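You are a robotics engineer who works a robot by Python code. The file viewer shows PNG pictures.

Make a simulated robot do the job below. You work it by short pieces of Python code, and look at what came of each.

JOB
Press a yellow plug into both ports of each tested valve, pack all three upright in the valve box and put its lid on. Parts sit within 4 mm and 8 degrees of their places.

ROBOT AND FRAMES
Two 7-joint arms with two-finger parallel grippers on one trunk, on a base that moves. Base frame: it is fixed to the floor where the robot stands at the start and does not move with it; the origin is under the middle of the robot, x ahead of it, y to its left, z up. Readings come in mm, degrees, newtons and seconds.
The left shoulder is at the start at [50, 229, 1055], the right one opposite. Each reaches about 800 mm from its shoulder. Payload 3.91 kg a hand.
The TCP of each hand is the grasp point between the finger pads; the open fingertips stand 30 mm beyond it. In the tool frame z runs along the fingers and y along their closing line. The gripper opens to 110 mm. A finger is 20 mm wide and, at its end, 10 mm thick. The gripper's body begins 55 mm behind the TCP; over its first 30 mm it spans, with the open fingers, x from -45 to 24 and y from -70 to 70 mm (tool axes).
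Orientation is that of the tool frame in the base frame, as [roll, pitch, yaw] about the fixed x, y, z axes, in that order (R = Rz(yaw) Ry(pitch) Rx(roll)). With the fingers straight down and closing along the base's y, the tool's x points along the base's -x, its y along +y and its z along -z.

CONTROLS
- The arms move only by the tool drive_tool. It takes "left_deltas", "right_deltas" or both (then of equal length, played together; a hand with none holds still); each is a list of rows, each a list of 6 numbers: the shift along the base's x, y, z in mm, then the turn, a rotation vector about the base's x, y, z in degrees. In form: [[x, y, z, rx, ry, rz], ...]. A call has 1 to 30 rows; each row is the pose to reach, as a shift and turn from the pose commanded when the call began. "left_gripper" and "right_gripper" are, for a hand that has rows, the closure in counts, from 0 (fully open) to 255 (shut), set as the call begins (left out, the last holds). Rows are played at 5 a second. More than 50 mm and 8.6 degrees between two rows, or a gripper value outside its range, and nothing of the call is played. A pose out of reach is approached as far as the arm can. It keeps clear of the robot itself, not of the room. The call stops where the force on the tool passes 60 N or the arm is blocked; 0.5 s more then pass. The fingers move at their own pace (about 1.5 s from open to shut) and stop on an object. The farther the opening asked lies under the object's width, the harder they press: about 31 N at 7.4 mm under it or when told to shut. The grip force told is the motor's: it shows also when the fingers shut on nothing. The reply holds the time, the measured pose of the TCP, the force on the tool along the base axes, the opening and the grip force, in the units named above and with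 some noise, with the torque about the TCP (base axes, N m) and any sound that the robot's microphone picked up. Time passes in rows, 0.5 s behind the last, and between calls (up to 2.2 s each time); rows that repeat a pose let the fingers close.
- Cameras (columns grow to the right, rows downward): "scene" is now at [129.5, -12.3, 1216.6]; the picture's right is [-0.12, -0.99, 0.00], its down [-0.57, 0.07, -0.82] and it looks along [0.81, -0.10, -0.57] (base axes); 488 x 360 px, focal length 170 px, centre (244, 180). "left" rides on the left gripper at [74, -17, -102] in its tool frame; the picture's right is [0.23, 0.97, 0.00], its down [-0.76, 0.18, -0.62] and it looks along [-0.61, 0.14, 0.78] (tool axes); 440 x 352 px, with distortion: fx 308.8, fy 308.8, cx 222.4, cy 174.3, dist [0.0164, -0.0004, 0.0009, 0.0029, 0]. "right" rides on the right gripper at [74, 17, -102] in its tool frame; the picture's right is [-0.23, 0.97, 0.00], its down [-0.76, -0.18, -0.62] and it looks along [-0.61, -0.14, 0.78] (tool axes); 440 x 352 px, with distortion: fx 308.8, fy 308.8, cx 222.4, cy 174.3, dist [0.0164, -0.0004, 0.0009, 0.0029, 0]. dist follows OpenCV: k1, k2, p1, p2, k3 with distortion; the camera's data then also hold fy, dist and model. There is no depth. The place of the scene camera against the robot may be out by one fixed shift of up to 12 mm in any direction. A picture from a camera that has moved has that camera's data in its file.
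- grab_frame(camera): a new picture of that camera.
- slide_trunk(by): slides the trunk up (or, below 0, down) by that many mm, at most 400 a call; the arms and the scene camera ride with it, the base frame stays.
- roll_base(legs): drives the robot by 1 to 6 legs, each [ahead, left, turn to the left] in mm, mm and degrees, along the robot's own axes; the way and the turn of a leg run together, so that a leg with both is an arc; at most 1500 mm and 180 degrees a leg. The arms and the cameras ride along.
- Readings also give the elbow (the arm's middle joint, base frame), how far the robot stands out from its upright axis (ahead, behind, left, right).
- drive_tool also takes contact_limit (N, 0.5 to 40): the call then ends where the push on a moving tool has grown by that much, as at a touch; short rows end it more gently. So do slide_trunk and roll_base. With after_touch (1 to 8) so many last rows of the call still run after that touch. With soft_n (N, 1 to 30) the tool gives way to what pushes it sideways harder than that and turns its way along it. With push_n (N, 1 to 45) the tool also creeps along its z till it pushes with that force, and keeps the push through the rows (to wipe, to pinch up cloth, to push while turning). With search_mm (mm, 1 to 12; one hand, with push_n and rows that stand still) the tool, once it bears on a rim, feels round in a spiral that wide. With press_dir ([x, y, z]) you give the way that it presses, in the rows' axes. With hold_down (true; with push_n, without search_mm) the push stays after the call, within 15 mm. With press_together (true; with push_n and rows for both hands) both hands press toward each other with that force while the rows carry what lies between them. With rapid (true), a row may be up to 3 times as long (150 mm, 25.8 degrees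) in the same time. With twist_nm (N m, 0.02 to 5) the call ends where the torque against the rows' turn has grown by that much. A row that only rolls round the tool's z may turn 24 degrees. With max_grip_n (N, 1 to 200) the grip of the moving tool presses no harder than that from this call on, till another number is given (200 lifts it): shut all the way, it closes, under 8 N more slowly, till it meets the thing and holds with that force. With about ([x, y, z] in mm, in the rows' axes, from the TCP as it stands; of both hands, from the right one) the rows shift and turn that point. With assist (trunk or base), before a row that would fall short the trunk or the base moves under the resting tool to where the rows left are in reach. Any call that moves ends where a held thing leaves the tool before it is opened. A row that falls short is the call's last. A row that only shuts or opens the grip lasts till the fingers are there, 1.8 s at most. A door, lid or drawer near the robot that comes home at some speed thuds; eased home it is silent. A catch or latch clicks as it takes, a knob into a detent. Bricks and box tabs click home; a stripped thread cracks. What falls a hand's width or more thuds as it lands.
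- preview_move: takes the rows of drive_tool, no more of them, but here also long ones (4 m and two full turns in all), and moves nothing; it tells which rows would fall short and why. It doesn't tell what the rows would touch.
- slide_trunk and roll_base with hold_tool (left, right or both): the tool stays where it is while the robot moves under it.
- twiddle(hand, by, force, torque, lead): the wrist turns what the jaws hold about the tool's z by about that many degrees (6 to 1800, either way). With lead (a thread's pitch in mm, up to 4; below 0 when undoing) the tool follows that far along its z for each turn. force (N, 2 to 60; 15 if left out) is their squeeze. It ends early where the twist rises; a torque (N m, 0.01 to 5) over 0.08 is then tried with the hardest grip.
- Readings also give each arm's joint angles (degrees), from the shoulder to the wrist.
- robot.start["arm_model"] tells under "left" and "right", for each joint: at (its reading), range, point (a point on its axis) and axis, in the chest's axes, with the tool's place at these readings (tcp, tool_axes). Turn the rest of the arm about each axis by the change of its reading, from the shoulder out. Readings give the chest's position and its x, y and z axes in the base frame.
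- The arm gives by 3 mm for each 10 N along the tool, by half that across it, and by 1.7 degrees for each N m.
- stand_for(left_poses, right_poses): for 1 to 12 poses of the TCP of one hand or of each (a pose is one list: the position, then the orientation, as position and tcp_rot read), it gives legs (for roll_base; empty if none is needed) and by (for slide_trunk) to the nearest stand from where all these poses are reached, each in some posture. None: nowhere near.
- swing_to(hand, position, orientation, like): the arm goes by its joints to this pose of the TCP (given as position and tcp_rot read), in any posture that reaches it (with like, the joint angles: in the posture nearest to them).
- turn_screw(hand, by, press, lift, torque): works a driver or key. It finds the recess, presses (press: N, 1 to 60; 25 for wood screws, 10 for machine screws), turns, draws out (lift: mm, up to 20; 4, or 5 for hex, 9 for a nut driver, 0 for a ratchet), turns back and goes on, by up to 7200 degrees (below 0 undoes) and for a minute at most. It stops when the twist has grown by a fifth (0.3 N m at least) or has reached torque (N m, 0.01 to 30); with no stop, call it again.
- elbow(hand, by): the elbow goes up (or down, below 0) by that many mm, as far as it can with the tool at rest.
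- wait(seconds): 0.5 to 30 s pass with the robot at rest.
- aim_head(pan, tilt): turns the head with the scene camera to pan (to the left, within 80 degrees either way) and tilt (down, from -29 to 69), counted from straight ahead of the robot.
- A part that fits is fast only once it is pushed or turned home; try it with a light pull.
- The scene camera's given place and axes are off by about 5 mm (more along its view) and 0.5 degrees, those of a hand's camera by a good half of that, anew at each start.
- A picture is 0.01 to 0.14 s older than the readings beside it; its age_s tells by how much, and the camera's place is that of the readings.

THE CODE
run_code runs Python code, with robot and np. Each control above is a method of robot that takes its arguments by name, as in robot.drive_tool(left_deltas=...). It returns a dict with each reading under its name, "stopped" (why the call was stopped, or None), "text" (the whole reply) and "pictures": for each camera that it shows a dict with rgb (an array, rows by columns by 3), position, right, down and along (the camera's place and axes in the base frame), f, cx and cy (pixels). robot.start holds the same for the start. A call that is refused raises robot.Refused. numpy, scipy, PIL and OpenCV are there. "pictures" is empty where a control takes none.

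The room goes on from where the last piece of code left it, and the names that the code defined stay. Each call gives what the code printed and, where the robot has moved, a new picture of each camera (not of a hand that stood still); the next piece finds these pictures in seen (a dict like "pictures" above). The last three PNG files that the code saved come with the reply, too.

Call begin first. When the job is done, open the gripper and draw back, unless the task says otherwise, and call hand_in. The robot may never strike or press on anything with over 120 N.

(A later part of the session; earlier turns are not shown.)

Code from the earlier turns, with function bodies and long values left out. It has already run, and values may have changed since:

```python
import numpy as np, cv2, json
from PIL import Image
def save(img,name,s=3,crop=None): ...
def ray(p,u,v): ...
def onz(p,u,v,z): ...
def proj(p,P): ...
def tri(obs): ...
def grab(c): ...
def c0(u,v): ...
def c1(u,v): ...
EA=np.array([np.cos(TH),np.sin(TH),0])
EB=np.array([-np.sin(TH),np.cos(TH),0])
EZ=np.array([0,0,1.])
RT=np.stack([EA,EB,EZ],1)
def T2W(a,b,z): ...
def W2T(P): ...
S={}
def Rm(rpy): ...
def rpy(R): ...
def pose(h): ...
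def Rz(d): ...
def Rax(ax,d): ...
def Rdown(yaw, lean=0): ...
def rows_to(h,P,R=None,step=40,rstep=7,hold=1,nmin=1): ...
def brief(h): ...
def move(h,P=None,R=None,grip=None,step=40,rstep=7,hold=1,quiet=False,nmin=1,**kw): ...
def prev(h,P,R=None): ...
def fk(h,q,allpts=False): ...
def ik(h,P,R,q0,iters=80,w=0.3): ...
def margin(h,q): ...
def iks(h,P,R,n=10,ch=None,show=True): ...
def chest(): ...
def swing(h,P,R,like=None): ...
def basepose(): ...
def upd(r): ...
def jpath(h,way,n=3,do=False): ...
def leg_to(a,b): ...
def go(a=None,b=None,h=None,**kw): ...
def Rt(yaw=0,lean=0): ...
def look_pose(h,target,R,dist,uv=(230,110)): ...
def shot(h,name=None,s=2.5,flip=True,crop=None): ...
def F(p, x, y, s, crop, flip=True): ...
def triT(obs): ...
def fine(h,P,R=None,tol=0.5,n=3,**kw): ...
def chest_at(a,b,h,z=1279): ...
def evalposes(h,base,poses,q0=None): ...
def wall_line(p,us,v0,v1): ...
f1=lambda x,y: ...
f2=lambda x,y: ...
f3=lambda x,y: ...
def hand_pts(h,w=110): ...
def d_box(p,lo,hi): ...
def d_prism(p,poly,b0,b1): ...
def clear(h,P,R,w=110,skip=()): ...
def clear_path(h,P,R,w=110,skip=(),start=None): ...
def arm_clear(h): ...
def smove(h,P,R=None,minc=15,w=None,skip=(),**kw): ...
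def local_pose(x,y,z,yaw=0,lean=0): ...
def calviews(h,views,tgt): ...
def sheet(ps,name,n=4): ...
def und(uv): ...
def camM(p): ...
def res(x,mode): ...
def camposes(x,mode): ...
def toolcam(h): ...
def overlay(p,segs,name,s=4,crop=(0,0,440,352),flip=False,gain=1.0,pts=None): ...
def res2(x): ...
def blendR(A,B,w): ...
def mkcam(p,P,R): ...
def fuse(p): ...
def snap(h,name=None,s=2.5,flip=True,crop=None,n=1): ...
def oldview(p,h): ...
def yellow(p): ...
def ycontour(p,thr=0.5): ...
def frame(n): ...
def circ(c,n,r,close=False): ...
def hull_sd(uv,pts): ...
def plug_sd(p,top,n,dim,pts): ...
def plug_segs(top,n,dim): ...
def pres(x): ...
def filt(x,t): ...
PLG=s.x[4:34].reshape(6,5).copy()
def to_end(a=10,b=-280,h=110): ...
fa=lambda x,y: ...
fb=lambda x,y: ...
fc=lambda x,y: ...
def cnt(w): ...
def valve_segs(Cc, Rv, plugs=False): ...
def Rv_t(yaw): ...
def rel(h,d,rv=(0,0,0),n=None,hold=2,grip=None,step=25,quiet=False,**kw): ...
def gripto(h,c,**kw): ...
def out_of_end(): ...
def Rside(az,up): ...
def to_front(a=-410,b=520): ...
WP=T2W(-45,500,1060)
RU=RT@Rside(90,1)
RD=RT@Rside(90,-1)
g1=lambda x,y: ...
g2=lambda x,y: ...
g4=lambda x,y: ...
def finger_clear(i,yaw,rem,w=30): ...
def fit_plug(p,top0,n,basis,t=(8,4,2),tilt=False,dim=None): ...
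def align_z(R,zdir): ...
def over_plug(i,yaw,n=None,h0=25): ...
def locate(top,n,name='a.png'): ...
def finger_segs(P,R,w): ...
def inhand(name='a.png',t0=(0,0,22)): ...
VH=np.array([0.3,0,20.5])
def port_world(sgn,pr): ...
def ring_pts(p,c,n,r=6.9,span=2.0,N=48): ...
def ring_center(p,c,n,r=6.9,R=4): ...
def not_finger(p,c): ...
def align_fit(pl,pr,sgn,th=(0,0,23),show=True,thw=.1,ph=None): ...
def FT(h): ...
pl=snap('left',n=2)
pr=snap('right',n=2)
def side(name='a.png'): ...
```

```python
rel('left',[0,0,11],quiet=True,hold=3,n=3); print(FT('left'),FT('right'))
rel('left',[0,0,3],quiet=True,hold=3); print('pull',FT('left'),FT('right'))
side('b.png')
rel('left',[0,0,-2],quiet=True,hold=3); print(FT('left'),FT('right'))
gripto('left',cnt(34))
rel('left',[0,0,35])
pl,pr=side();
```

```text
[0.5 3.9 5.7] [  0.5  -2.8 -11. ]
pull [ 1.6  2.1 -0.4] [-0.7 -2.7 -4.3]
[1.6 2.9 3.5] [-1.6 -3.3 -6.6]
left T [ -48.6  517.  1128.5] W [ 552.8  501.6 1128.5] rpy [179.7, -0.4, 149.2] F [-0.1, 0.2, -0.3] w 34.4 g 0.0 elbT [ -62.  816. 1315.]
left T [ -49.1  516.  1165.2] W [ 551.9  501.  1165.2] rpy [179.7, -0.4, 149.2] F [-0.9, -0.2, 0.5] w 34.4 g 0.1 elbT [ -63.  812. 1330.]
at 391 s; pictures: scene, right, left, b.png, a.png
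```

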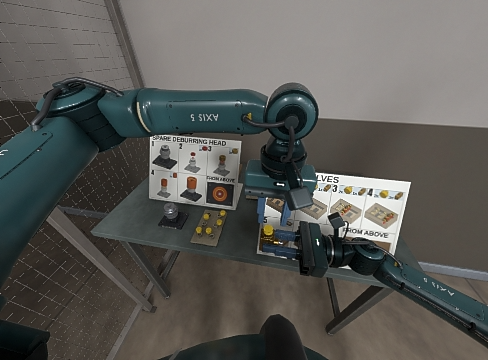

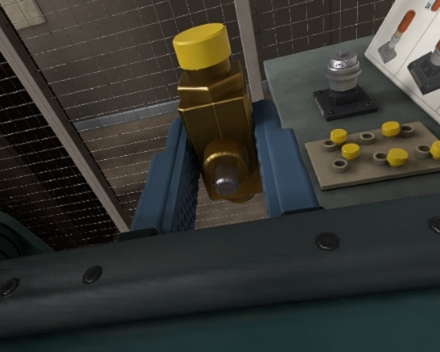

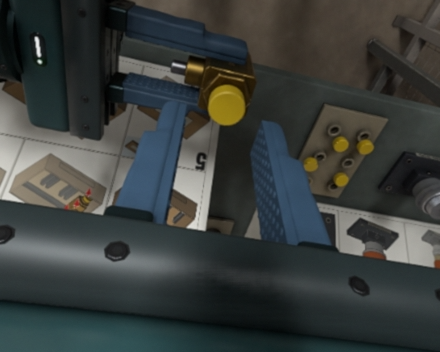

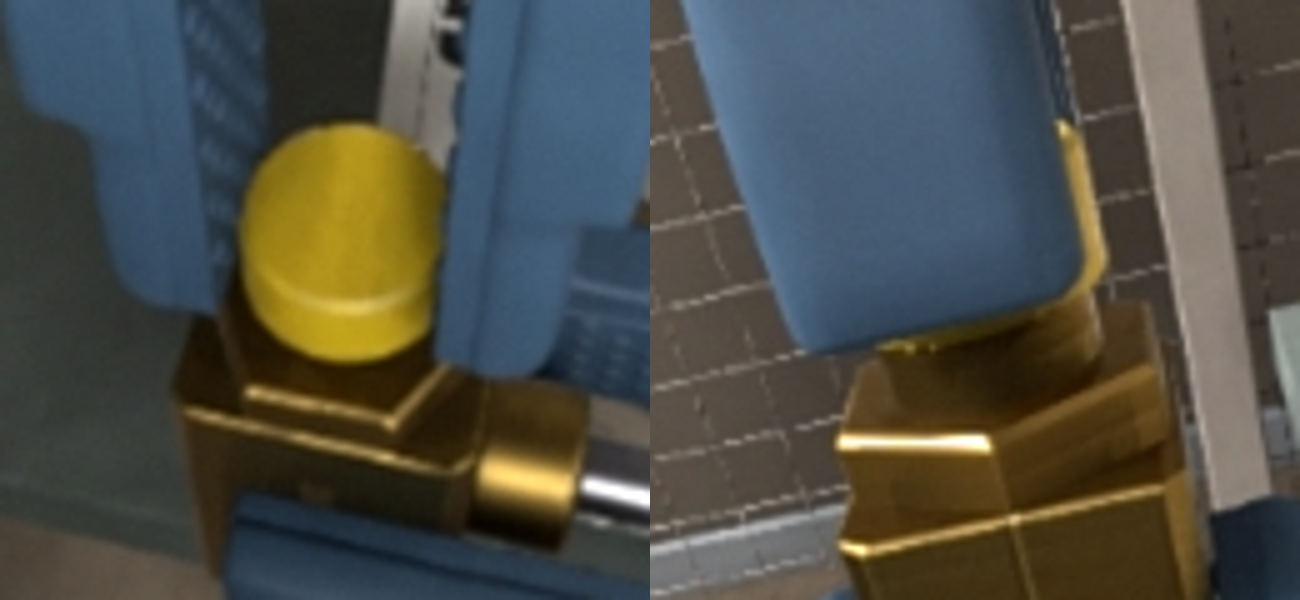

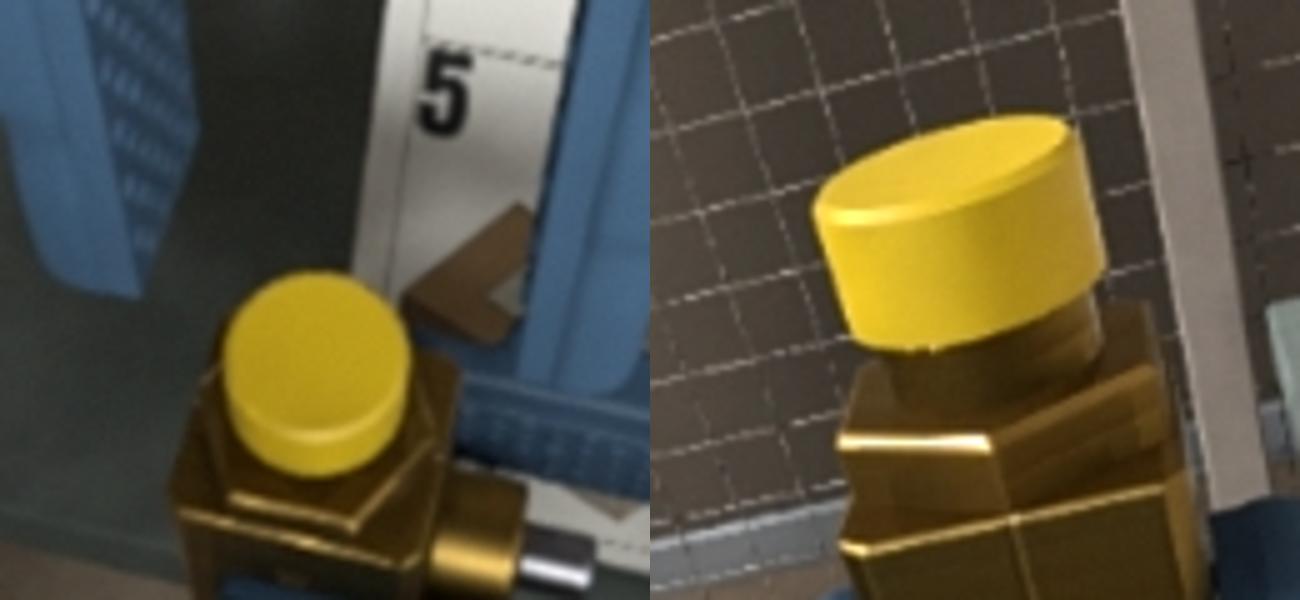

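```python
pw,ax=port_world(1,pr)
t,_,x,m,k=fit_plug(pl,pw+10.3*ax,ax,[EA,EB]); d=pl['R'].T@(t-pl['P']); print(d)
rel('left',pl['R']@(d-[0,0,23]),contact_limit=4)
gripto('left',255); print(FT('left'),FT('right'))
for i in range(4):
    rel('left',[0,0,2],quiet=True,hold=3); print('pull',FT('left'),FT('right'))
    if FT('left')[2]<-3: break
side('b.png')
rel('left',[0,0,-2*(i+1)+1],quiet=True,hold=3); print(FT('left'),FT('right'))
gripto('left',cnt(31))
rel('left',[0,0,50])
pl,pr=side();
```

```text
[-1.6   3.66 57.94]
left T [ -47.6  521.4 1130.1] W [ 555.9  504.9 1130.1] rpy [179.7, -0.4, 149.2] F [-0.2, -0.2, 0.1] w 34.4 g 0.0 elbT [ -61.  820. 1319.]
left T [ -47.4  521.1 1130.1] W [ 555.9  504.5 1130.1] rpy [179.9, -0.4, 149.1] F [-1.4, -2.3, -0.2] w 19.2 g 30.8 elbT [ -59.  820. 1314.]
[-0.  -2.7 -0.2] [-0.2  2.2 -5.6]
pull [-0.8 -3.6 -1. ] [ 1.   3.3 -3. ]
pull [-0.4 -4.1 -4.1] [ 0.2  3.9 -0.6]
[-1.8 -3.1 -0.7] [ 0.7  3.2 -3.1]
left T [ -46.5  523.1 1129.7] W [ 557.7  505.7 1129.7] rpy [179.6, -0.3, 149.1] F [-0.5, 0.6, 0.4] w 31.3 g 0.0 elbT [ -63.  820. 1316.]
left T [ -43.1  523.4 1180.7] W [ 560.8  504.3 1180.7] rpy [179.6, -0.3, 149.1] F [-0.3, 0.0, 0.7] w 31.3 g 0.0 elbT [ -71.  821. 1342.]
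at 403 s; pictures: scene, left, b.png, a.png
```

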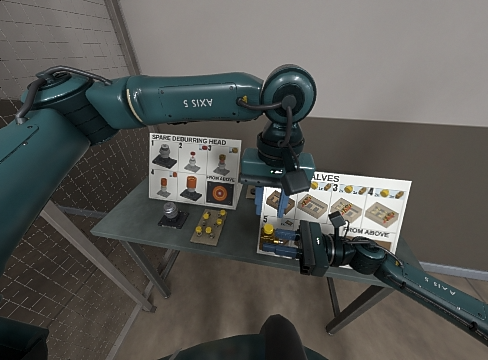

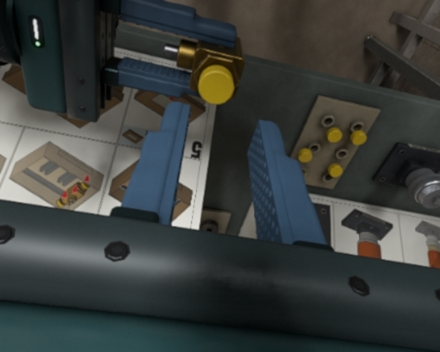

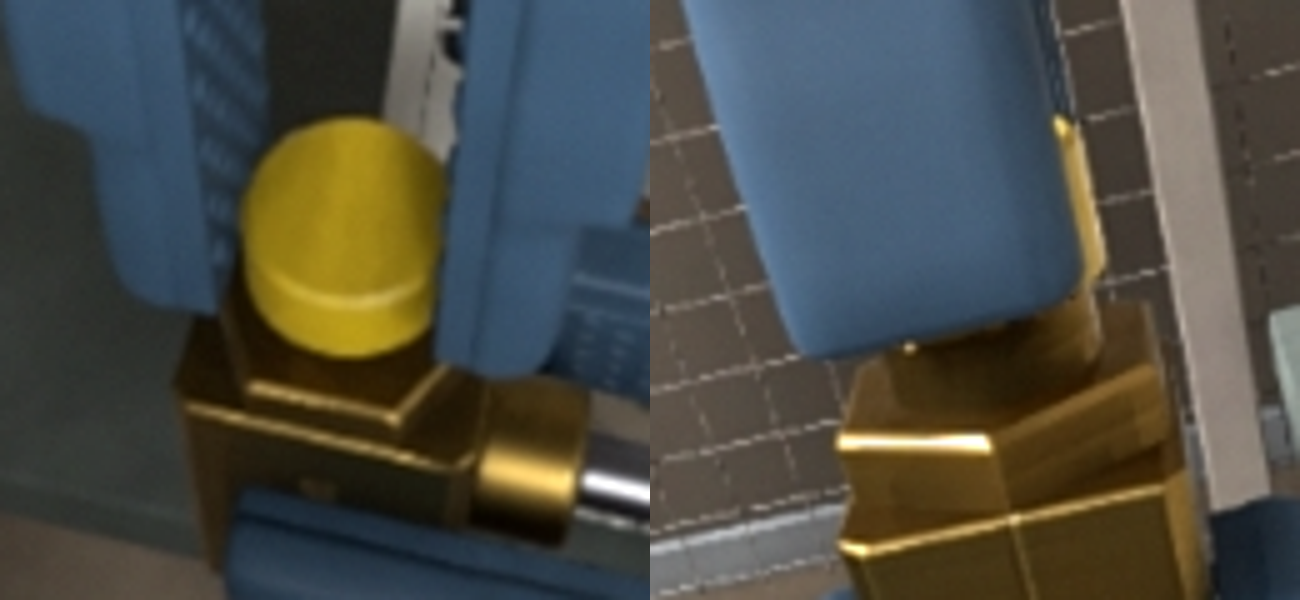

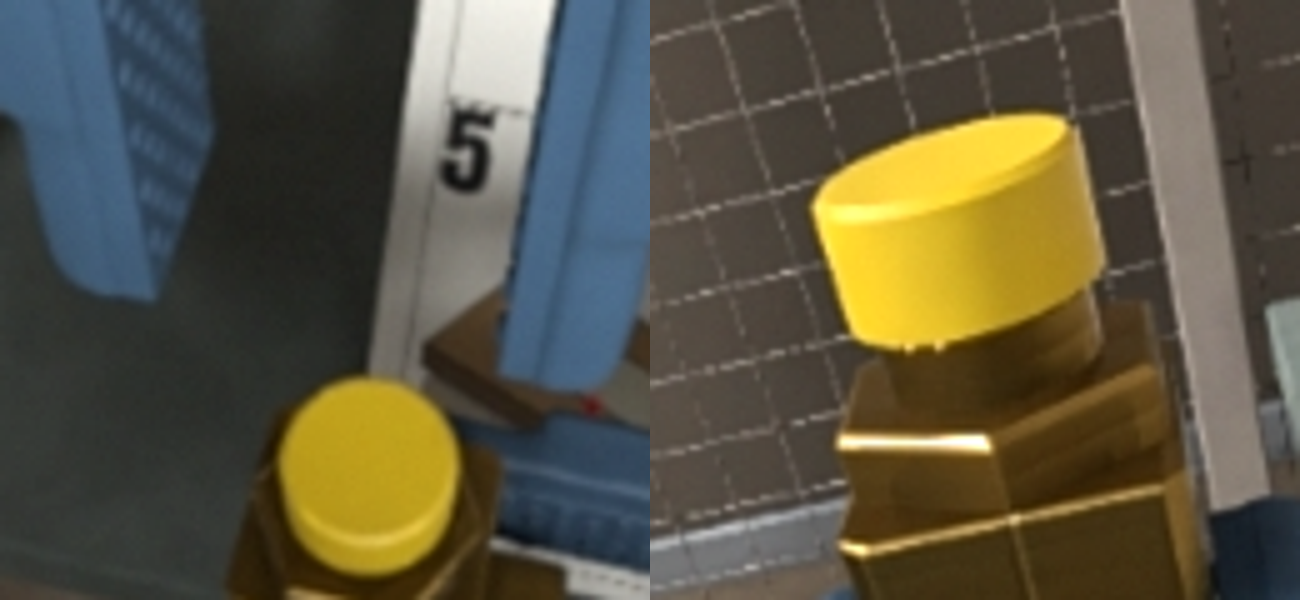

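```python
PLG[:,2]-=0.7
def flip(to):
    p,R=pose('right'); z=R[:,2]
    mid=RT@np.stack([[1,0,0],np.cross([0,1,0],[1,0,0]),[0,1,0]],1)
    smove('right',WP,mid,quiet=True); smove('right',WP,to)
smove('left',T2W(0,700,1170),Rt(0,0),quiet=True)
flip(RD)
def approach_plug(i,yaw,n=None):
    top,n,R=over_plug(i,yaw,n)
    p,t=locate(top,n); d=p['R'].T@(t-p['P'])
    rel('left',p['R']@(d-[0,0,37]),contact_limit=4)
    p,t=locate(t,n); return p,t,n
p,t,n=approach_plug(1,-45,EZ)
```

```text
clear (177.4, 'card1') arm (273.7, 'card1') [101.7, 46.8, -85.8, 112.1, -77.8, 98.4, -113.8]
   clear (39.1, 'card1') arm (106.7, 'card1') [51.8, 51.5, -83.7, 111.7, -7.4, 29.9, -26.8]
right T [ -45.1  497.5 1061.2] W [ 545.8  483.  1061.2] rpy [-51.0, 89.5, 7.8] F [-0.2, -0.2, -4.4] w 27.9 g 30.8 elbT [-167.   63. 1183.]
   clear (37.5, 'card1') arm (107.6, 'card1') [68.9, 51.3, -104.7, 111.8, 18.3, 31.7, 41.2]
  off by [-5.7  4.8  0.4]
   clear (76.0, 'deburr') arm (156.8, 'card1') [90.6, 42.8, -106.2, 94.9, -91.3, 74.4, -172.4]
Traceback (most recent call last):
  File "code79", line 14, in <module>
    p,t,n=approach_plug(1,-45,EZ)
          ~~~~~~~~~~~~~^^^^^^^^^^
  File "code79", line 10, in approach_plug
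    top,n,R=over_plug(i,yaw,n)
            ~~~~~~~~~^^^^^^^^^
  File "code68", line 19, in over_plug
    smove('left',top+n*(30+h0),R,minc=5,hold=2,skip=('plugs',))
    ~~~~~^^^^^^^^^^^^^^^^^^^^^^^^^^^^^^^^^^^^^^^^^^^^^^^^^^^^^^
  File "code46", line 45, in smove
    if 'every row' not in t: raise Exception(t)
                             ^^^^^^^^^^^^^^^^^^
Exception: left hand would fall short: row 1, 2 (row 1: joint 7 at its end (1 is at the shoulder); short by 33.0 mm and 1.0 degrees; another posture of the arm reaches the last pose; with assist the robot looks for a place from which the rows are in reach)
at 414 s; pictures: scene, right, left
```

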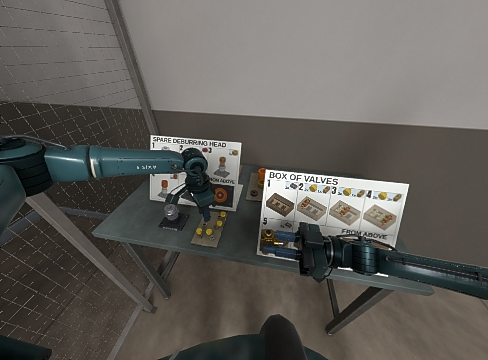

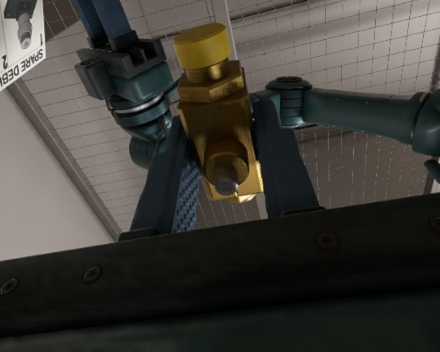

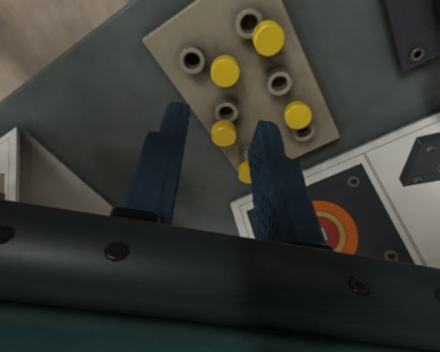

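```python
rem=[1,2,3,4,5]
print([(y,*map(float,finger_clear(1,y,rem))) for y in range(0,91,10)])
p,t,n=approach_plug(1,68,EZ)
```

```text
[(0, -1.4, 1.7), (10, -1.5, 1.8), (20, -0.2, 0.7), (30, 0.4, 0.0), (40, 0.0, 2.0), (50, -1.4, 5.7), (60, -0.5, 9.9), (70, 1.6, 13.2), (80, 0.3, 15.5), (90, -1.7, 17.2)]
  off by [ 3.3 -1.8 -0.2]
   clear (72.2, 'deburr') arm (152.2, 'card1') [89.6, 41.9, -104.3, 92.3, -91.1, 75.0, -61.8]
left T [ 79.3 730.2 935. ] W [772.  618.8 935. ] rpy [-179.7, -0.1, -143.0] F [0.3, -0.6, 0.0] w 31.3 g 0.1 elbT [-110.  933. 1236.]
   clear (52.8, 'table') arm (137.3, 'card1') [81.4, 39.5, -106.2, 87.9, -96.3, 68.0, -61.5]
plug [ 81.88 729.16 879.81] [ 0.45 -1.44] 0.3 116 in tool [-0.   -0.94 54.99]
left T [ 81.3 730.8 917.5] W [774.  618.3 917.5] rpy [-179.7, -0.1, -143.0] F [-0.4, 0.1, 0.7] w 31.3 g 0.1 elbT [-113.  929. 1230.]
plug [ 81.32 729.59 879.81] [-0.56  0.43] 0.26 126 in tool [ 0.72  0.05 38.19]
at 422 s; pictures: scene, right, left, a.png
```

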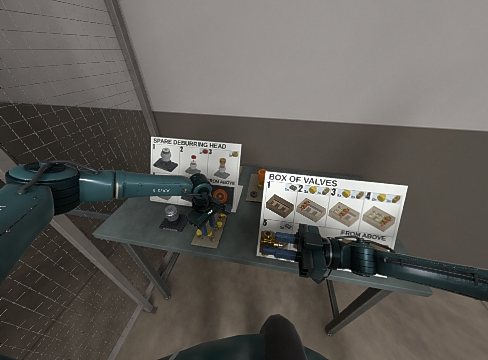

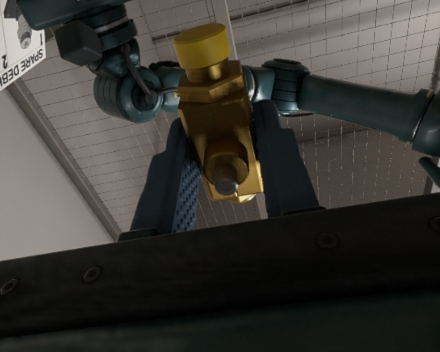

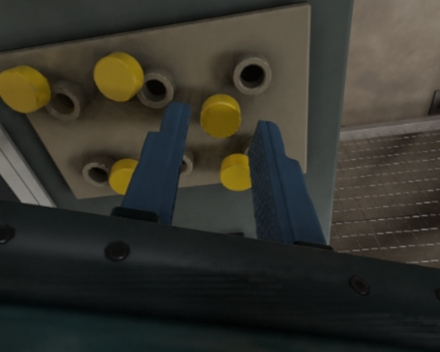

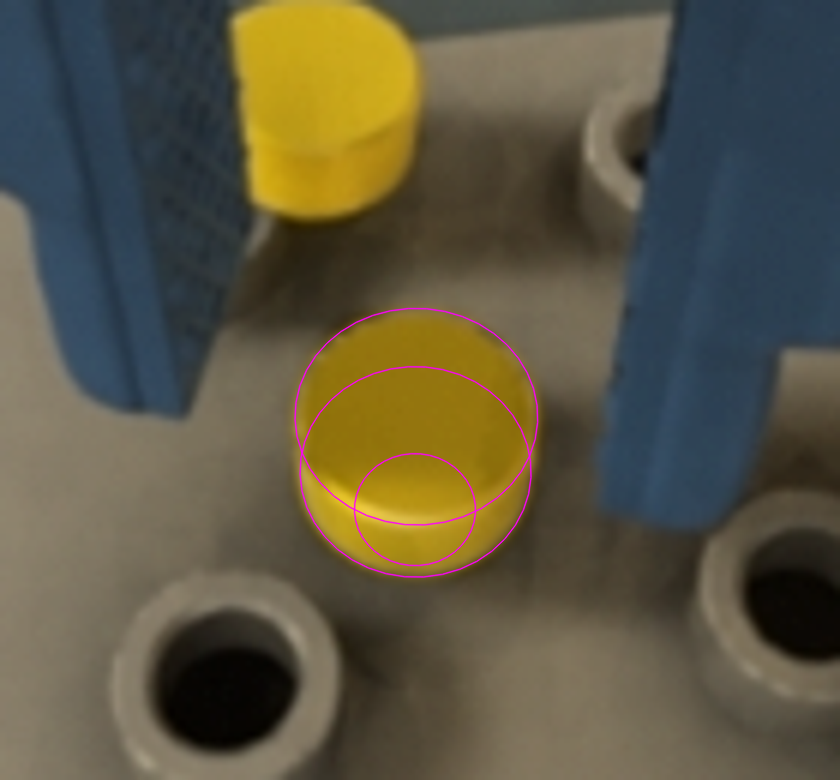

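```python
def take_plug(p,t,n,depth=21.8):
    d=p['R'].T@(t-p['P']); d[2]=(d[2]+37)/2
    r=rel('left',p['R']@(d-[0,0,depth]),contact_limit=4)
    assert not r['stopped']
    gripto('left',255)
    rel('left',n*40)
    assert S['left_width']>17
    return inhand('b.png')
def over_port(sgn,gap=14):
    p,R=pose('left')
    smove('left',T2W(20,710,1100),Rt(0,0),quiet=True)
    pr=snap('right'); pw,ax=port_world(sgn,pr); print(W2T(pw),ax@RT)
    RL=align_z(Rt(0,0),-ax)
    smove('left',pw+ax*110+EB*30,RL,quiet=True)
    smove('left',pw+ax*(41+gap),RL,hold=2)
    pl=snap('left',n=3); pr=snap('right',n=2); return pl,pr
p,th=take_plug(p,t,n)
pl,pr=over_port(-1)
d,n,ax=align_fit(pl,pr,-1,th=(0,0,22.8),thw=.7)
```

```text
left T [ 80.1 729.9 900.6] W [772.6 618.2 900.6] rpy [-179.7, -0.1, -143.0] F [1.2, 0.2, -0.1] w 31.3 g 0.0 elbT [-110.  924. 1220.]
left T [ 81.3 730.3 901.6] W [773.8 617.9 901.6] rpy [-179.7, -0.1, -143.0] F [0.5, -0.4, -0.2] w 19.4 g 30.7 elbT [-110.  924. 1220.]
left T [ 81.2 728.7 940.3] W [772.9 616.6 940.3] rpy [-179.8, -0.1, -143.0] F [-0.2, 0.2, -0.3] w 19.4 g 30.8 elbT [-111.  932. 1239.]
in hand [-0.14  0.   23.68] [-0.14  1.68] 0.21317840345526662 90
   clear (28.1, 'plugs') arm (221.1, 'card1') [97.6, 47.4, -98.4, 109.7, -86.3, 85.7, -118.1]
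[ -44.76  517.67 1097.93] [-0. -0.  1.]
   clear (139.8, 'card1') arm (302.9, 'card1') [110.1, 21.3, -89.6, 108.1, -70.0, 91.7, -93.1]
left T [ -44.4  517.6 1151.5] W [ 556.7  500.  1151.5] rpy [179.9, -0.3, 148.9] F [0.7, -0.6, -0.6] w 19.4 g 31.6 elbT [ -66.  817. 1358.]
   clear (184.7, 'card1') arm (258.2, 'card1') [104.4, 16.1, -93.7, 106.5, -76.3, 86.6, -90.7]
plug in hand [ 1.   -0.16 21.97] lean deg (a,b) [ 0.85 -0.42] port in hand [-36.35  -0.34  20.92] r 6.28 npts [32] res 0.14
port - tip (a,b,z) [  2.03   1.45 -13.35]
at 433 s; pictures: scene, right, left, b.png, a.png
```

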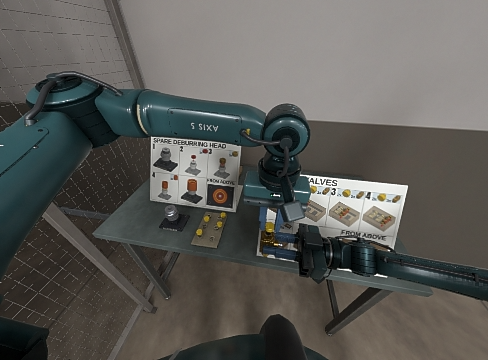

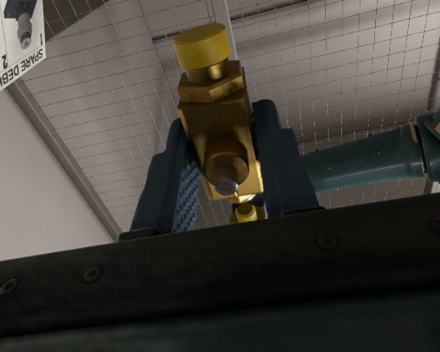

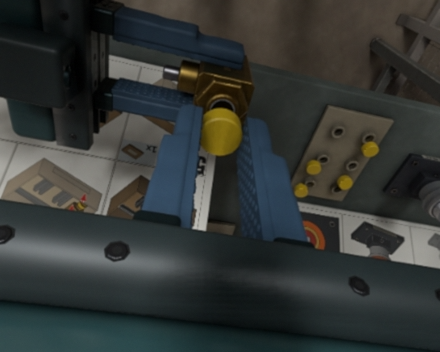

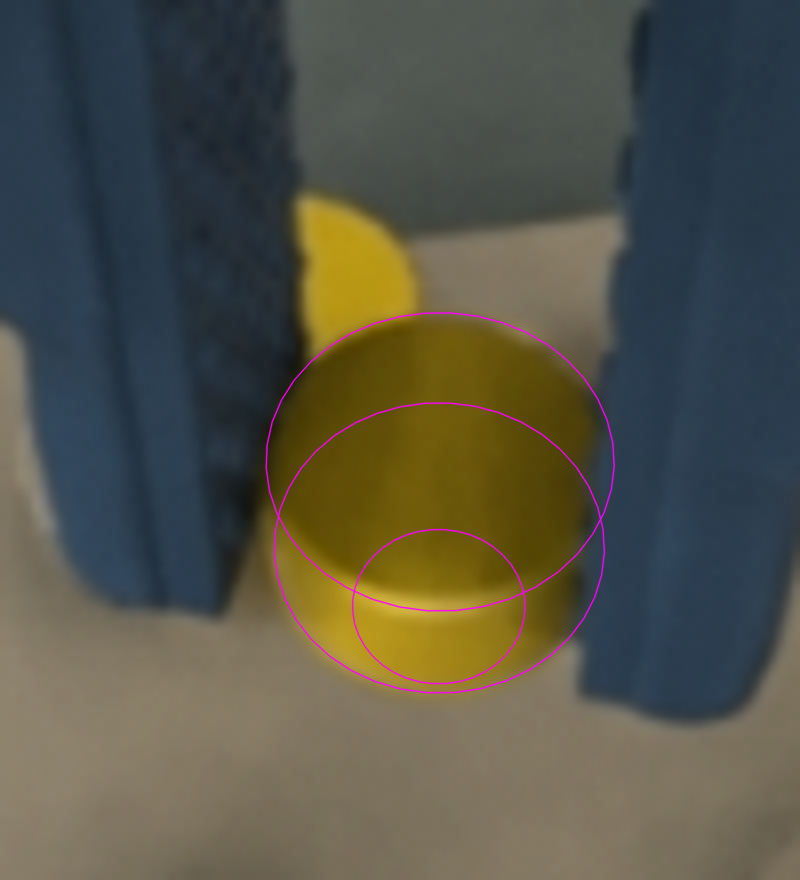

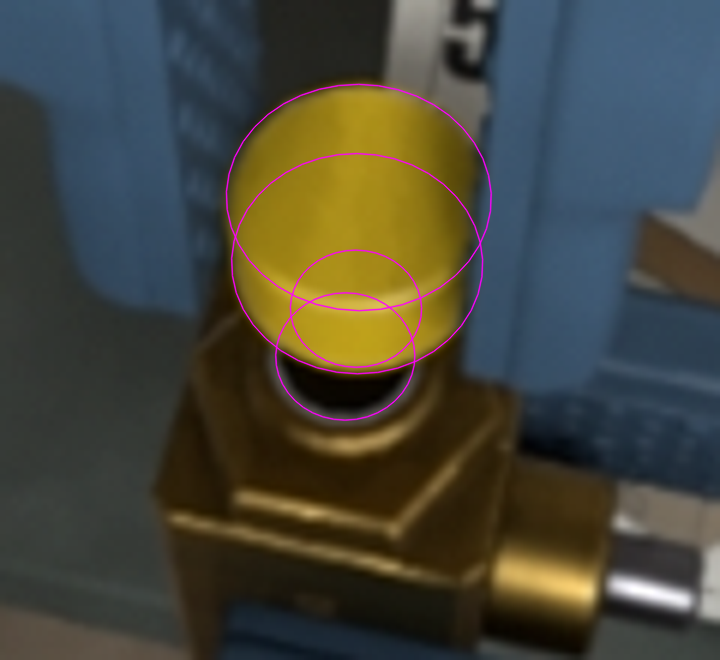

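```python
def below_check(pr,gap,name='b.png'):
    tc=toolcam('right'); tc['rgb']=pr['rgb']
    ax=np.array([-1.,0,0]); c=VH+ax*36.5
    segs=[circ(c+ax*gap,ax,4.7,1),circ(c+ax*(gap+8),ax,10.1,1),[c,c+ax*25]]+valve_segs(VH,np.diag([-1.,1,-1]))[:2]
    overlay(tc,segs,name,12,(205,170,285,235),False,1.3); return tc
tc=below_check(pr,13.3)
```

```text
at 433 s; pictures: b.png
```

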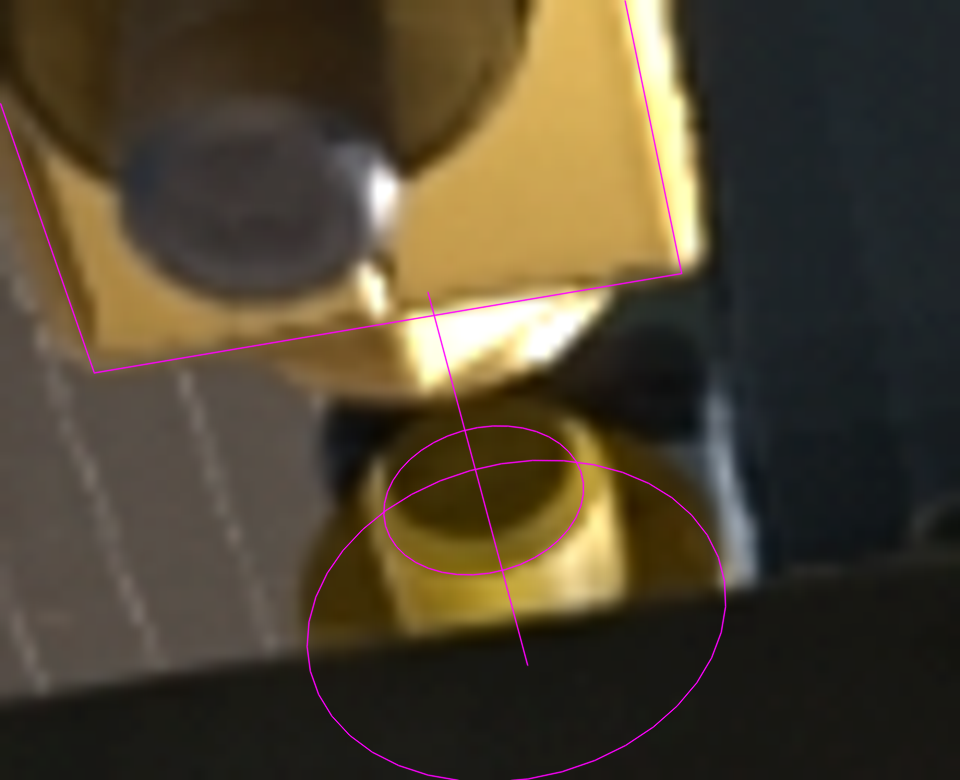

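```python
def combine(pl,pr,d,x,y):
    pw,ax=port_world(-1,pr)
    o,rho=ray(*F(pr,x,y,12,(205,170,285,235),False)); lam=pw-d-pl['position']; lam/=np.linalg.norm(lam)
    Mr=np.eye(3)-np.outer(rho,rho); Ml=np.eye(3)-np.outer(lam,lam)
    r=np.linalg.lstsq(np.r_[Mr,Ml],np.r_[Mr@(o-pw),Ml@(-d)],rcond=None)[0]
    print('port - tip (a,b,z)',-r@RT,'res',np.linalg.norm(Mr@(r-(o-pw))).round(2)); return -r
d2=combine(pl,pr,d,480,468)
```

```text
port - tip (a,b,z) [  0.42   1.13 -10.2 ] res 0.02
at 433 s; pictures: none, as the robot has not moved
```

```python
rel('left',d2+ax*2)
pl=snap('left',n=2); overlay(pl,[],'a.png',6,(160,60,280,170),True,1.3); print(FT('left'),FT('right'))
```

```text
left T [ -43.5  518.3 1144.3] W [ 557.8  500.1 1144.3] rpy [179.9, -0.3, 148.9] F [0.1, -0.3, -0.4] w 19.4 g 31.1 elbT [ -67.  819. 1351.]
[-0.4 -0.6 -0.6] [ 0.3 -0.5 -4.2]
at 435 s; pictures: scene, left, a.png
```

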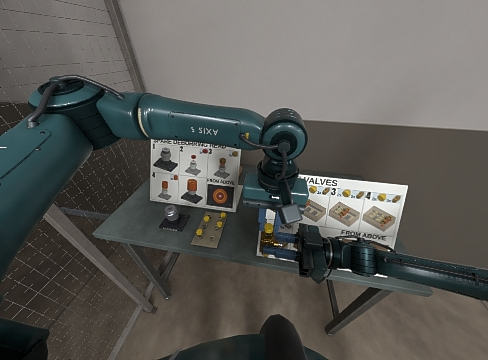

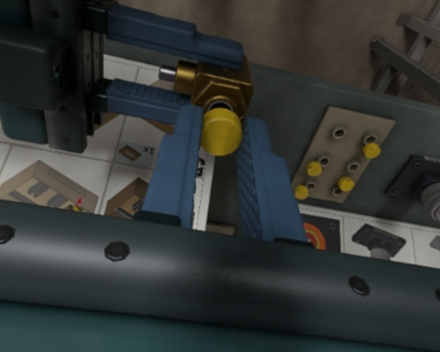

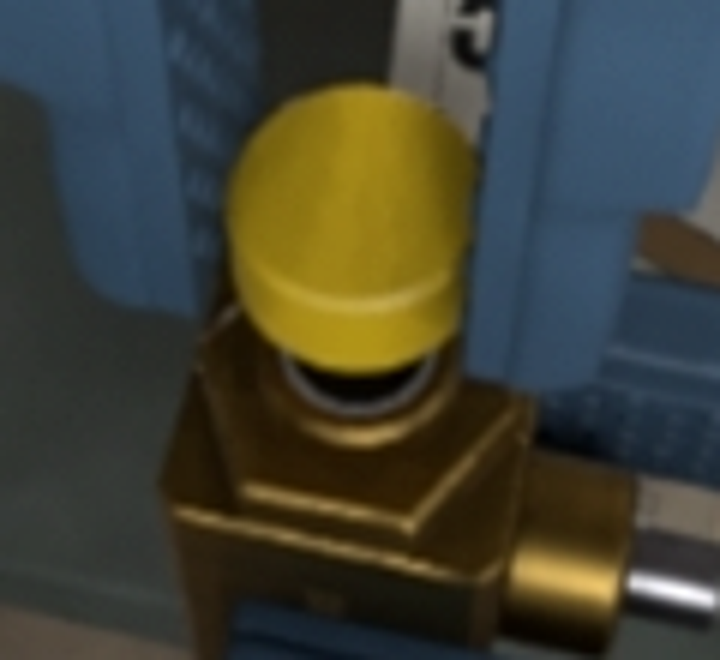

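```python
print(W2T(pr['P']),W2T(pl['P'])); pr2=snap('right',n=2); print(W2T(pr2['P']),S['right_tcp_rot'],S['chest position'],S['chest axes'])
tc=below_check(pr2,2)
d,n,ax=align_fit(pl,pr2,-1,th=(0,0,22.8),thw=.7)
```

```text
[ -44.78  497.41 1061.72] [ -42.84  518.06 1144.77]
[ -44.78  497.41 1061.72] [16.9, 89.9, 75.8] [244.7, 690.3, 1279.5] [[0.8583, -0.5131, -0.0003], [0.5131, 0.8583, 0.0], [0.0002, -0.0001, 1.0]]
plug in hand [ 0.82 -0.07 22.37] lean deg (a,b) [ 0.23 -0.41] port in hand [-36.44  -0.16  20.52] r 6.39 npts [26] res 0.13
port - tip (a,b,z) [-0.36 -0.32 -5.65]
at 435 s; pictures: scene, b.png, a.png
```

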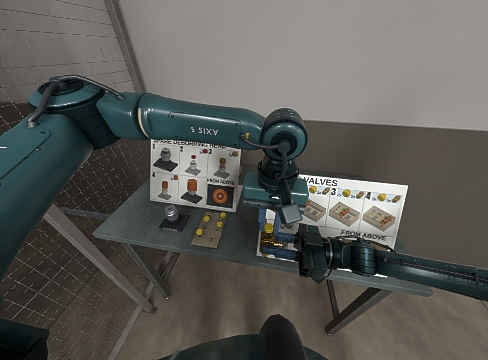

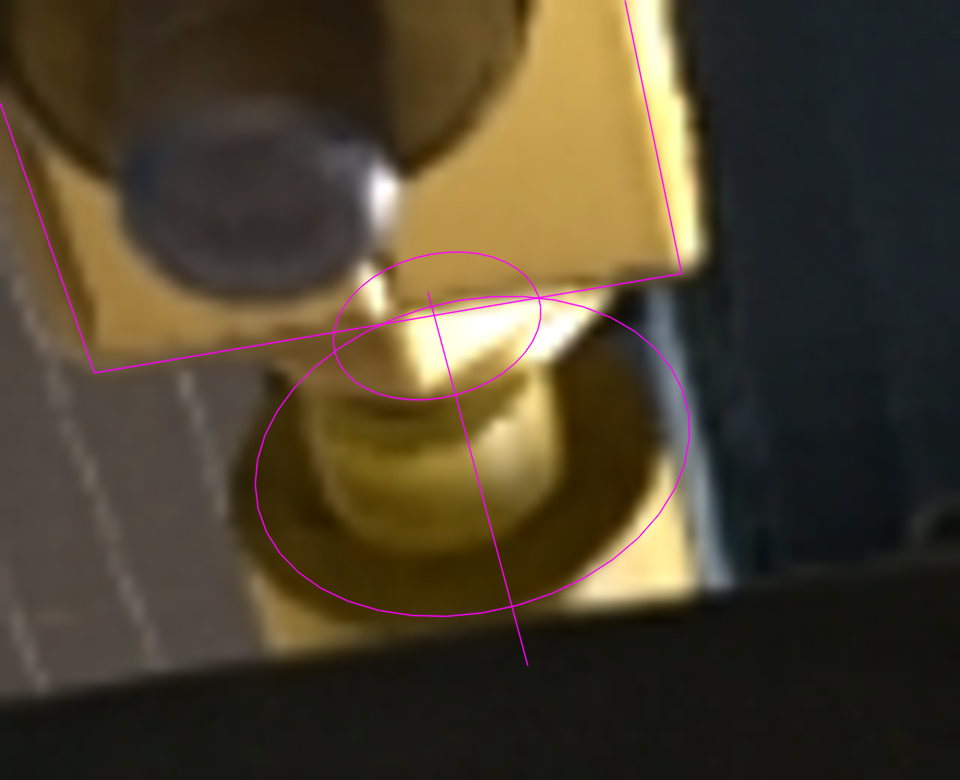

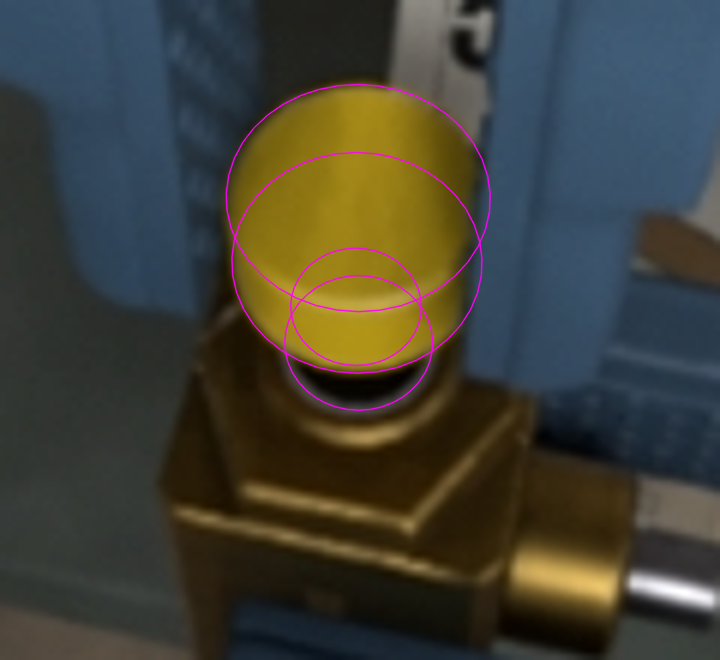

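```python
d2=combine(pl,pr2,d,412,334)
rel('left',d2+ax*1.2)
pl=snap('left',n=2); overlay(pl,[],'a.png',6,(160,60,280,170),True,1.3); pr2=snap('right',n=2); below_check(pr2,1.2); print(FT('left'),FT('right'))
```

```text
port - tip (a,b,z) [-1.44 -0.69 -3.17] res 0.2
left T [ -45.5  518.3 1142.2] W [ 556.1  501.1 1142.2] rpy [179.9, -0.3, 148.9] F [0.0, 0.1, 0.0] w 19.4 g 30.7 elbT [ -65.  818. 1351.]
[ 0.3 -0.4  0.5] [-0.1  0.6 -3.7]
at 437 s; pictures: scene, a.png, b.png
```

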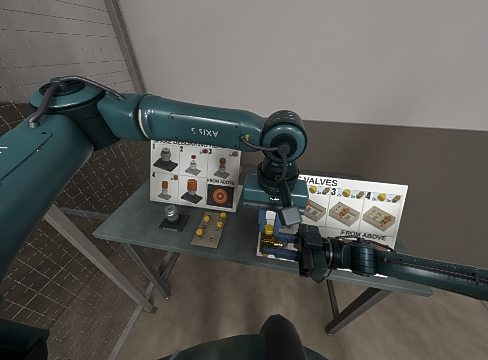

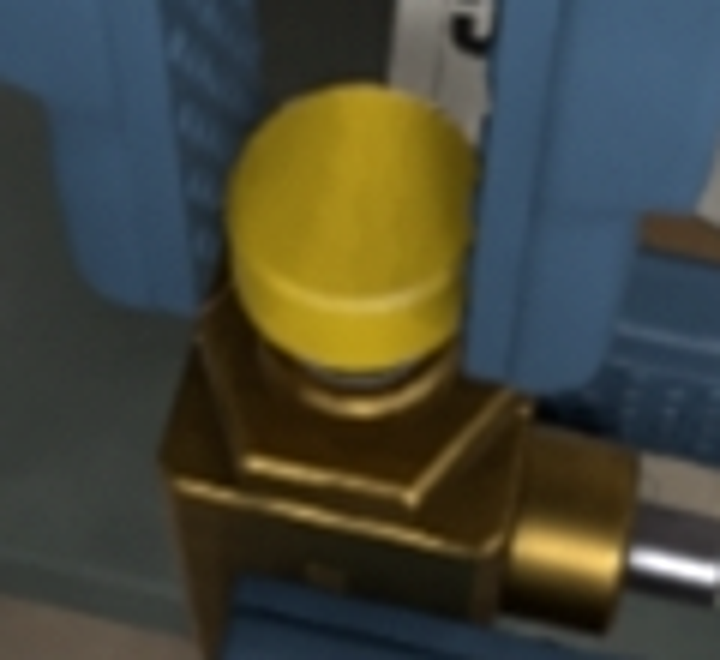

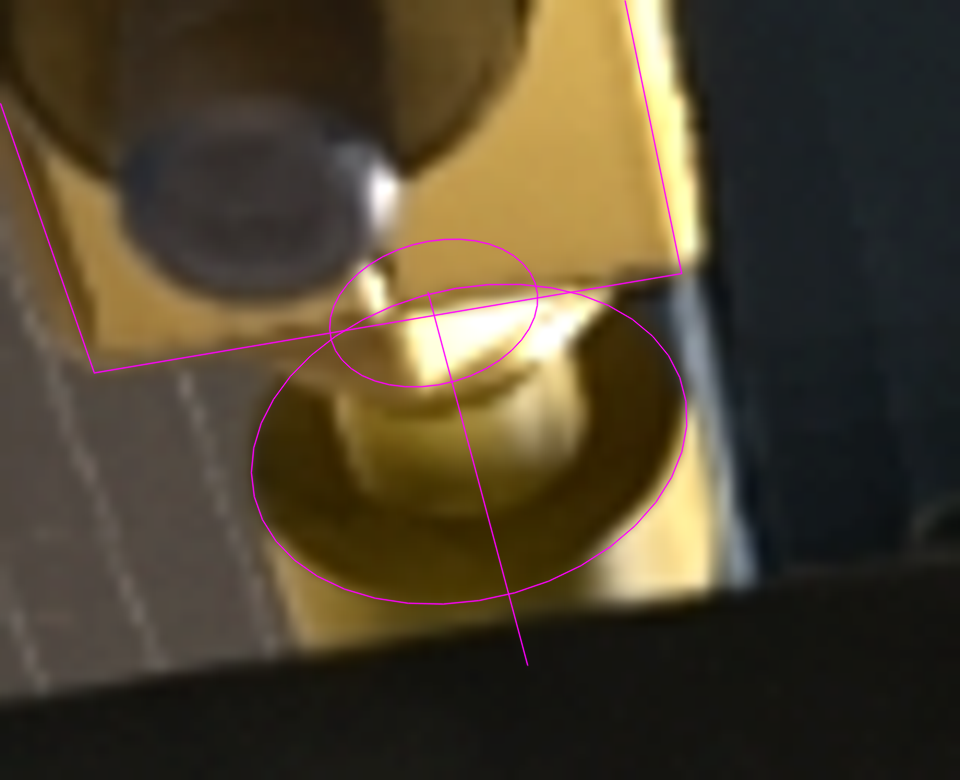

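```python
def press(maxn=14,flim=15):
    snapped=False; tot=0
    for i in range(maxn):
        r=rel('left',[0,0,-2],quiet=True,hold=2); tot+=2; snapped|='snap' in r['text']
        print(tot,FT('left'),FT('right'),S['left_width'])
        if FT('left')[2]>flim: break
    return snapped
def pull_release():
    rel('left',[0,0,9],quiet=True,hold=2,n=3)
    for i in range(6):
        rel('left',[0,0,2],quiet=True,hold=3)
        if FT('left')[2]<-2: break
    print('pull',FT('left'),FT('right'))
    for i in range(5):
        rel('left',[0,0,-2.5],quiet=True,hold=3)
        if FT('left')[2]>5: break
    print('push',FT('left'))
    rel('left',[0,0,4.5],quiet=True)
    gripto('left',cnt(31)); rel('left',[0,0,40])
ok=press(); print(ok)
if ok: pull_release()
side();
```

```text
2 [-0.2  0.2 -0.6] [ 1.4 -0.1 -5.1] 19.4
4 [-0.7  0.8  1.4] [ 0.7 -1.7 -5.8] 19.4
6 [-0.   0.2  2.9] [-0.4 -0.8 -7.3] 19.4
8 [-0.7  0.6  3.6] [ 0.9 -0.6 -8.4] 19.4
10 [-0.6  2.1  5.8] [  0.6  -2.8 -10.2] 19.4
12 [-0.8  1.7  8.2] [  0.   -2.2 -10.8] 19.4
  >> heard: snap
14 [-1.2  4.   6.2] [  0.8  -3.1 -11.1] 19.4
16 [-1.2  3.8  8.3] [  0.5  -4.5 -12. ] 19.4
18 [-1.   4.3  9.7] [  0.1  -4.9 -13.6] 19.4
20 [-0.9  3.1 11. ] [  2.   -2.3 -15.5] 19.4
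22 [-2.   4.2 12.9] [  2.8  -4.1 -17.3] 19.4
24 [-2.1  2.9 14.8] [  2.1  -2.5 -19.8] 19.4
26 [-1.7  3.2 17.8] [  0.7  -2.7 -22.2] 19.4
True
pull [-1.4 -0.  -3.2] [ 0.9 -0.7 -0.8]
push [-0.7  0.8  5.2]
left T [ -45.6  518.7 1130.7] W [ 556.3  501.5 1130.7] rpy [179.6, -0.2, 149.0] F [-0.4, -0.5, -0.5] w 30.4 g 0.1 elbT [ -65.  816. 1348.]
left T [ -44.8  518.7 1172.5] W [ 556.9  501.1 1172.5] rpy [179.6, -0.2, 149.0] F [-0.1, -0.6, 0.0] w 30.4 g 0.0 elbT [ -68.  815. 1364.]
at 459 s; pictures: scene, right, left, a.png
```

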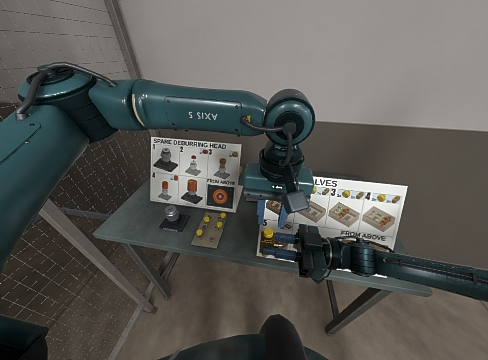

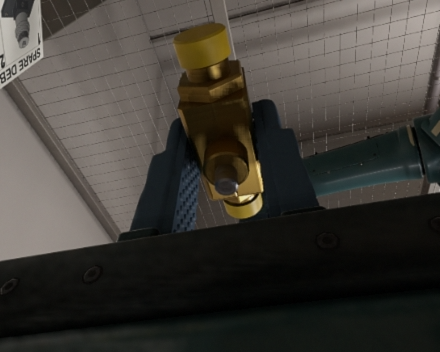

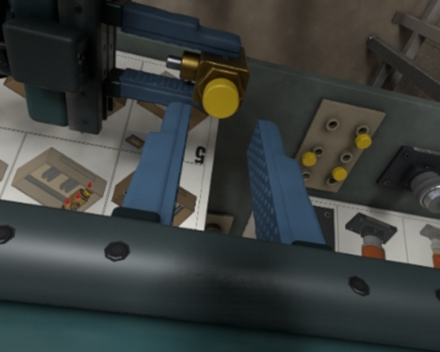

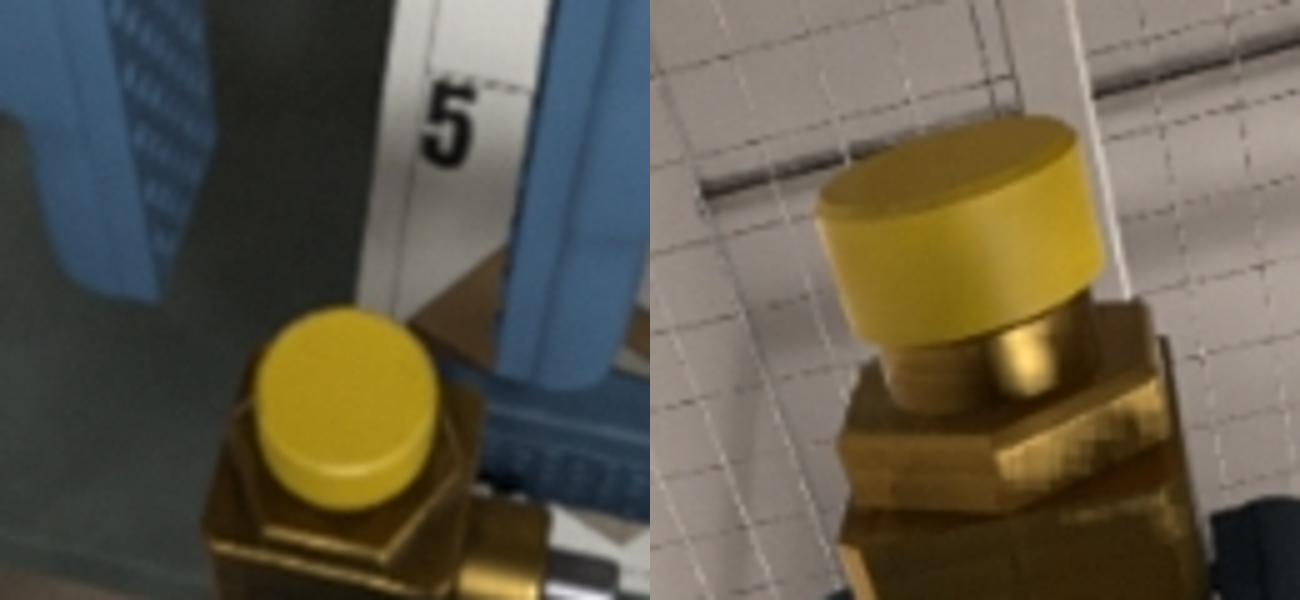

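```python
def leave_front():
    smove('left',T2W(-20,640,1230),Rt(0,0),quiet=True)
    smove('left',*local_pose(400,220,1240,0,5),quiet=True)
    flip(RU)
    smove('right',T2W(-30,400,1160),Rt(-45,0),quiet=True)
    smove('right',*local_pose(420,-200,1230,0,5))
leave_front()
def to_end(a=10,b=-280,h=112):
    go(-345,-270); go(h=h); go(a,b-15); go(a,b,h)
to_end()
def into_end():
    smove('right',T2W(230,220,1230),Rt(90,0),quiet=True)
    smove('right',T2W(335,200,1150),Rt(65,0),quiet=True)
    smove('right',T2W(390,170,1020),Rt(20,0))
into_end()
```

```text
clear (195.2, 'card1') arm (312.2, 'card1') [110.2, 37.3, -88.3, 110.5, -69.8, 97.2, -105.5]
   clear (210.8, 'card1') arm (358.9, 'card1') [111.6, 55.0, -87.7, 114.9, -74.5, 100.1, -118.4]
   clear (37.6, 'card1') arm (105.9, 'card1') [49.0, 50.2, -83.0, 109.0, -8.1, 31.9, -28.7]
right T [ -43.7  499.5 1060.6] W [ 548.   484.  1060.6] rpy [86.4, -89.8, 152.8] F [0.4, -0.6, -4.3] w 27.9 g 30.8 elbT [-232.   78. 1097.]
   clear (40.5, 'card1') arm (105.4, 'card1') [32.6, 46.8, -61.7, 109.2, -33.5, 36.1, -97.9]
  off by [ 0.3  3.1 -1.6]
   clear (79.2, 'card1') arm (255.3, 'card1') [99.8, 38.8, -87.7, 117.0, -79.6, 93.8, -55.9]
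right T [  10.5  319.8 1232. ] W [ 502.2  302.  1232. ] rpy [179.9, 4.8, 149.2] F [-0.2, 0.4, -4.4] w 27.9 g 30.8 elbT [-150.   72. 1338.]
   clear (160.1, 'card1') arm (297.8, 'card1') [104.4, 49.5, -81.4, 110.2, -78.5, 102.4, -117.7]
base [-355.3 -307.    -1.2] [-130.5, -51.5, -31.9] [461.0, 295.0, 532.0, 515.0]
base [-354.7 -308.5  112. ] [-131.6, -48.8, 81.1] [461.0, 295.0, 532.0, 516.0]
base [  14.  -293.   111.7] [191.7, -225.8, 80.8] [461.0, 295.0, 532.0, 516.0]
base [   8.8 -281.2  112. ] [194.4, -212.7, 81.1] [461.0, 295.0, 532.0, 516.0]
  off by [ 3.5 -1.5  1.3]
   clear (80.0, 'card1') arm (104.1, 'wall') [102.5, 77.0, -78.4, 107.0, -79.8, 111.5, -125.6]
   clear (82.8, 'card1') arm (52.6, 'wall') [94.0, 96.2, -82.8, 111.3, -86.2, 100.6, -117.6]
right T [ 388.9  171.4 1020.5] W [ 750.7  -19.6 1020.5] rpy [-180.0, 0.1, 169.3] F [0.6, -0.4, -3.7] w 27.9 g 31.1 elbT [ 514.  -98. 1279.]
   clear (77.0, 'box') arm (34.7, 'wall') [86.4, 105.9, -99.9, 111.9, -94.2, 77.2, -81.9]
at 497 s; pictures: scene, right, left
```

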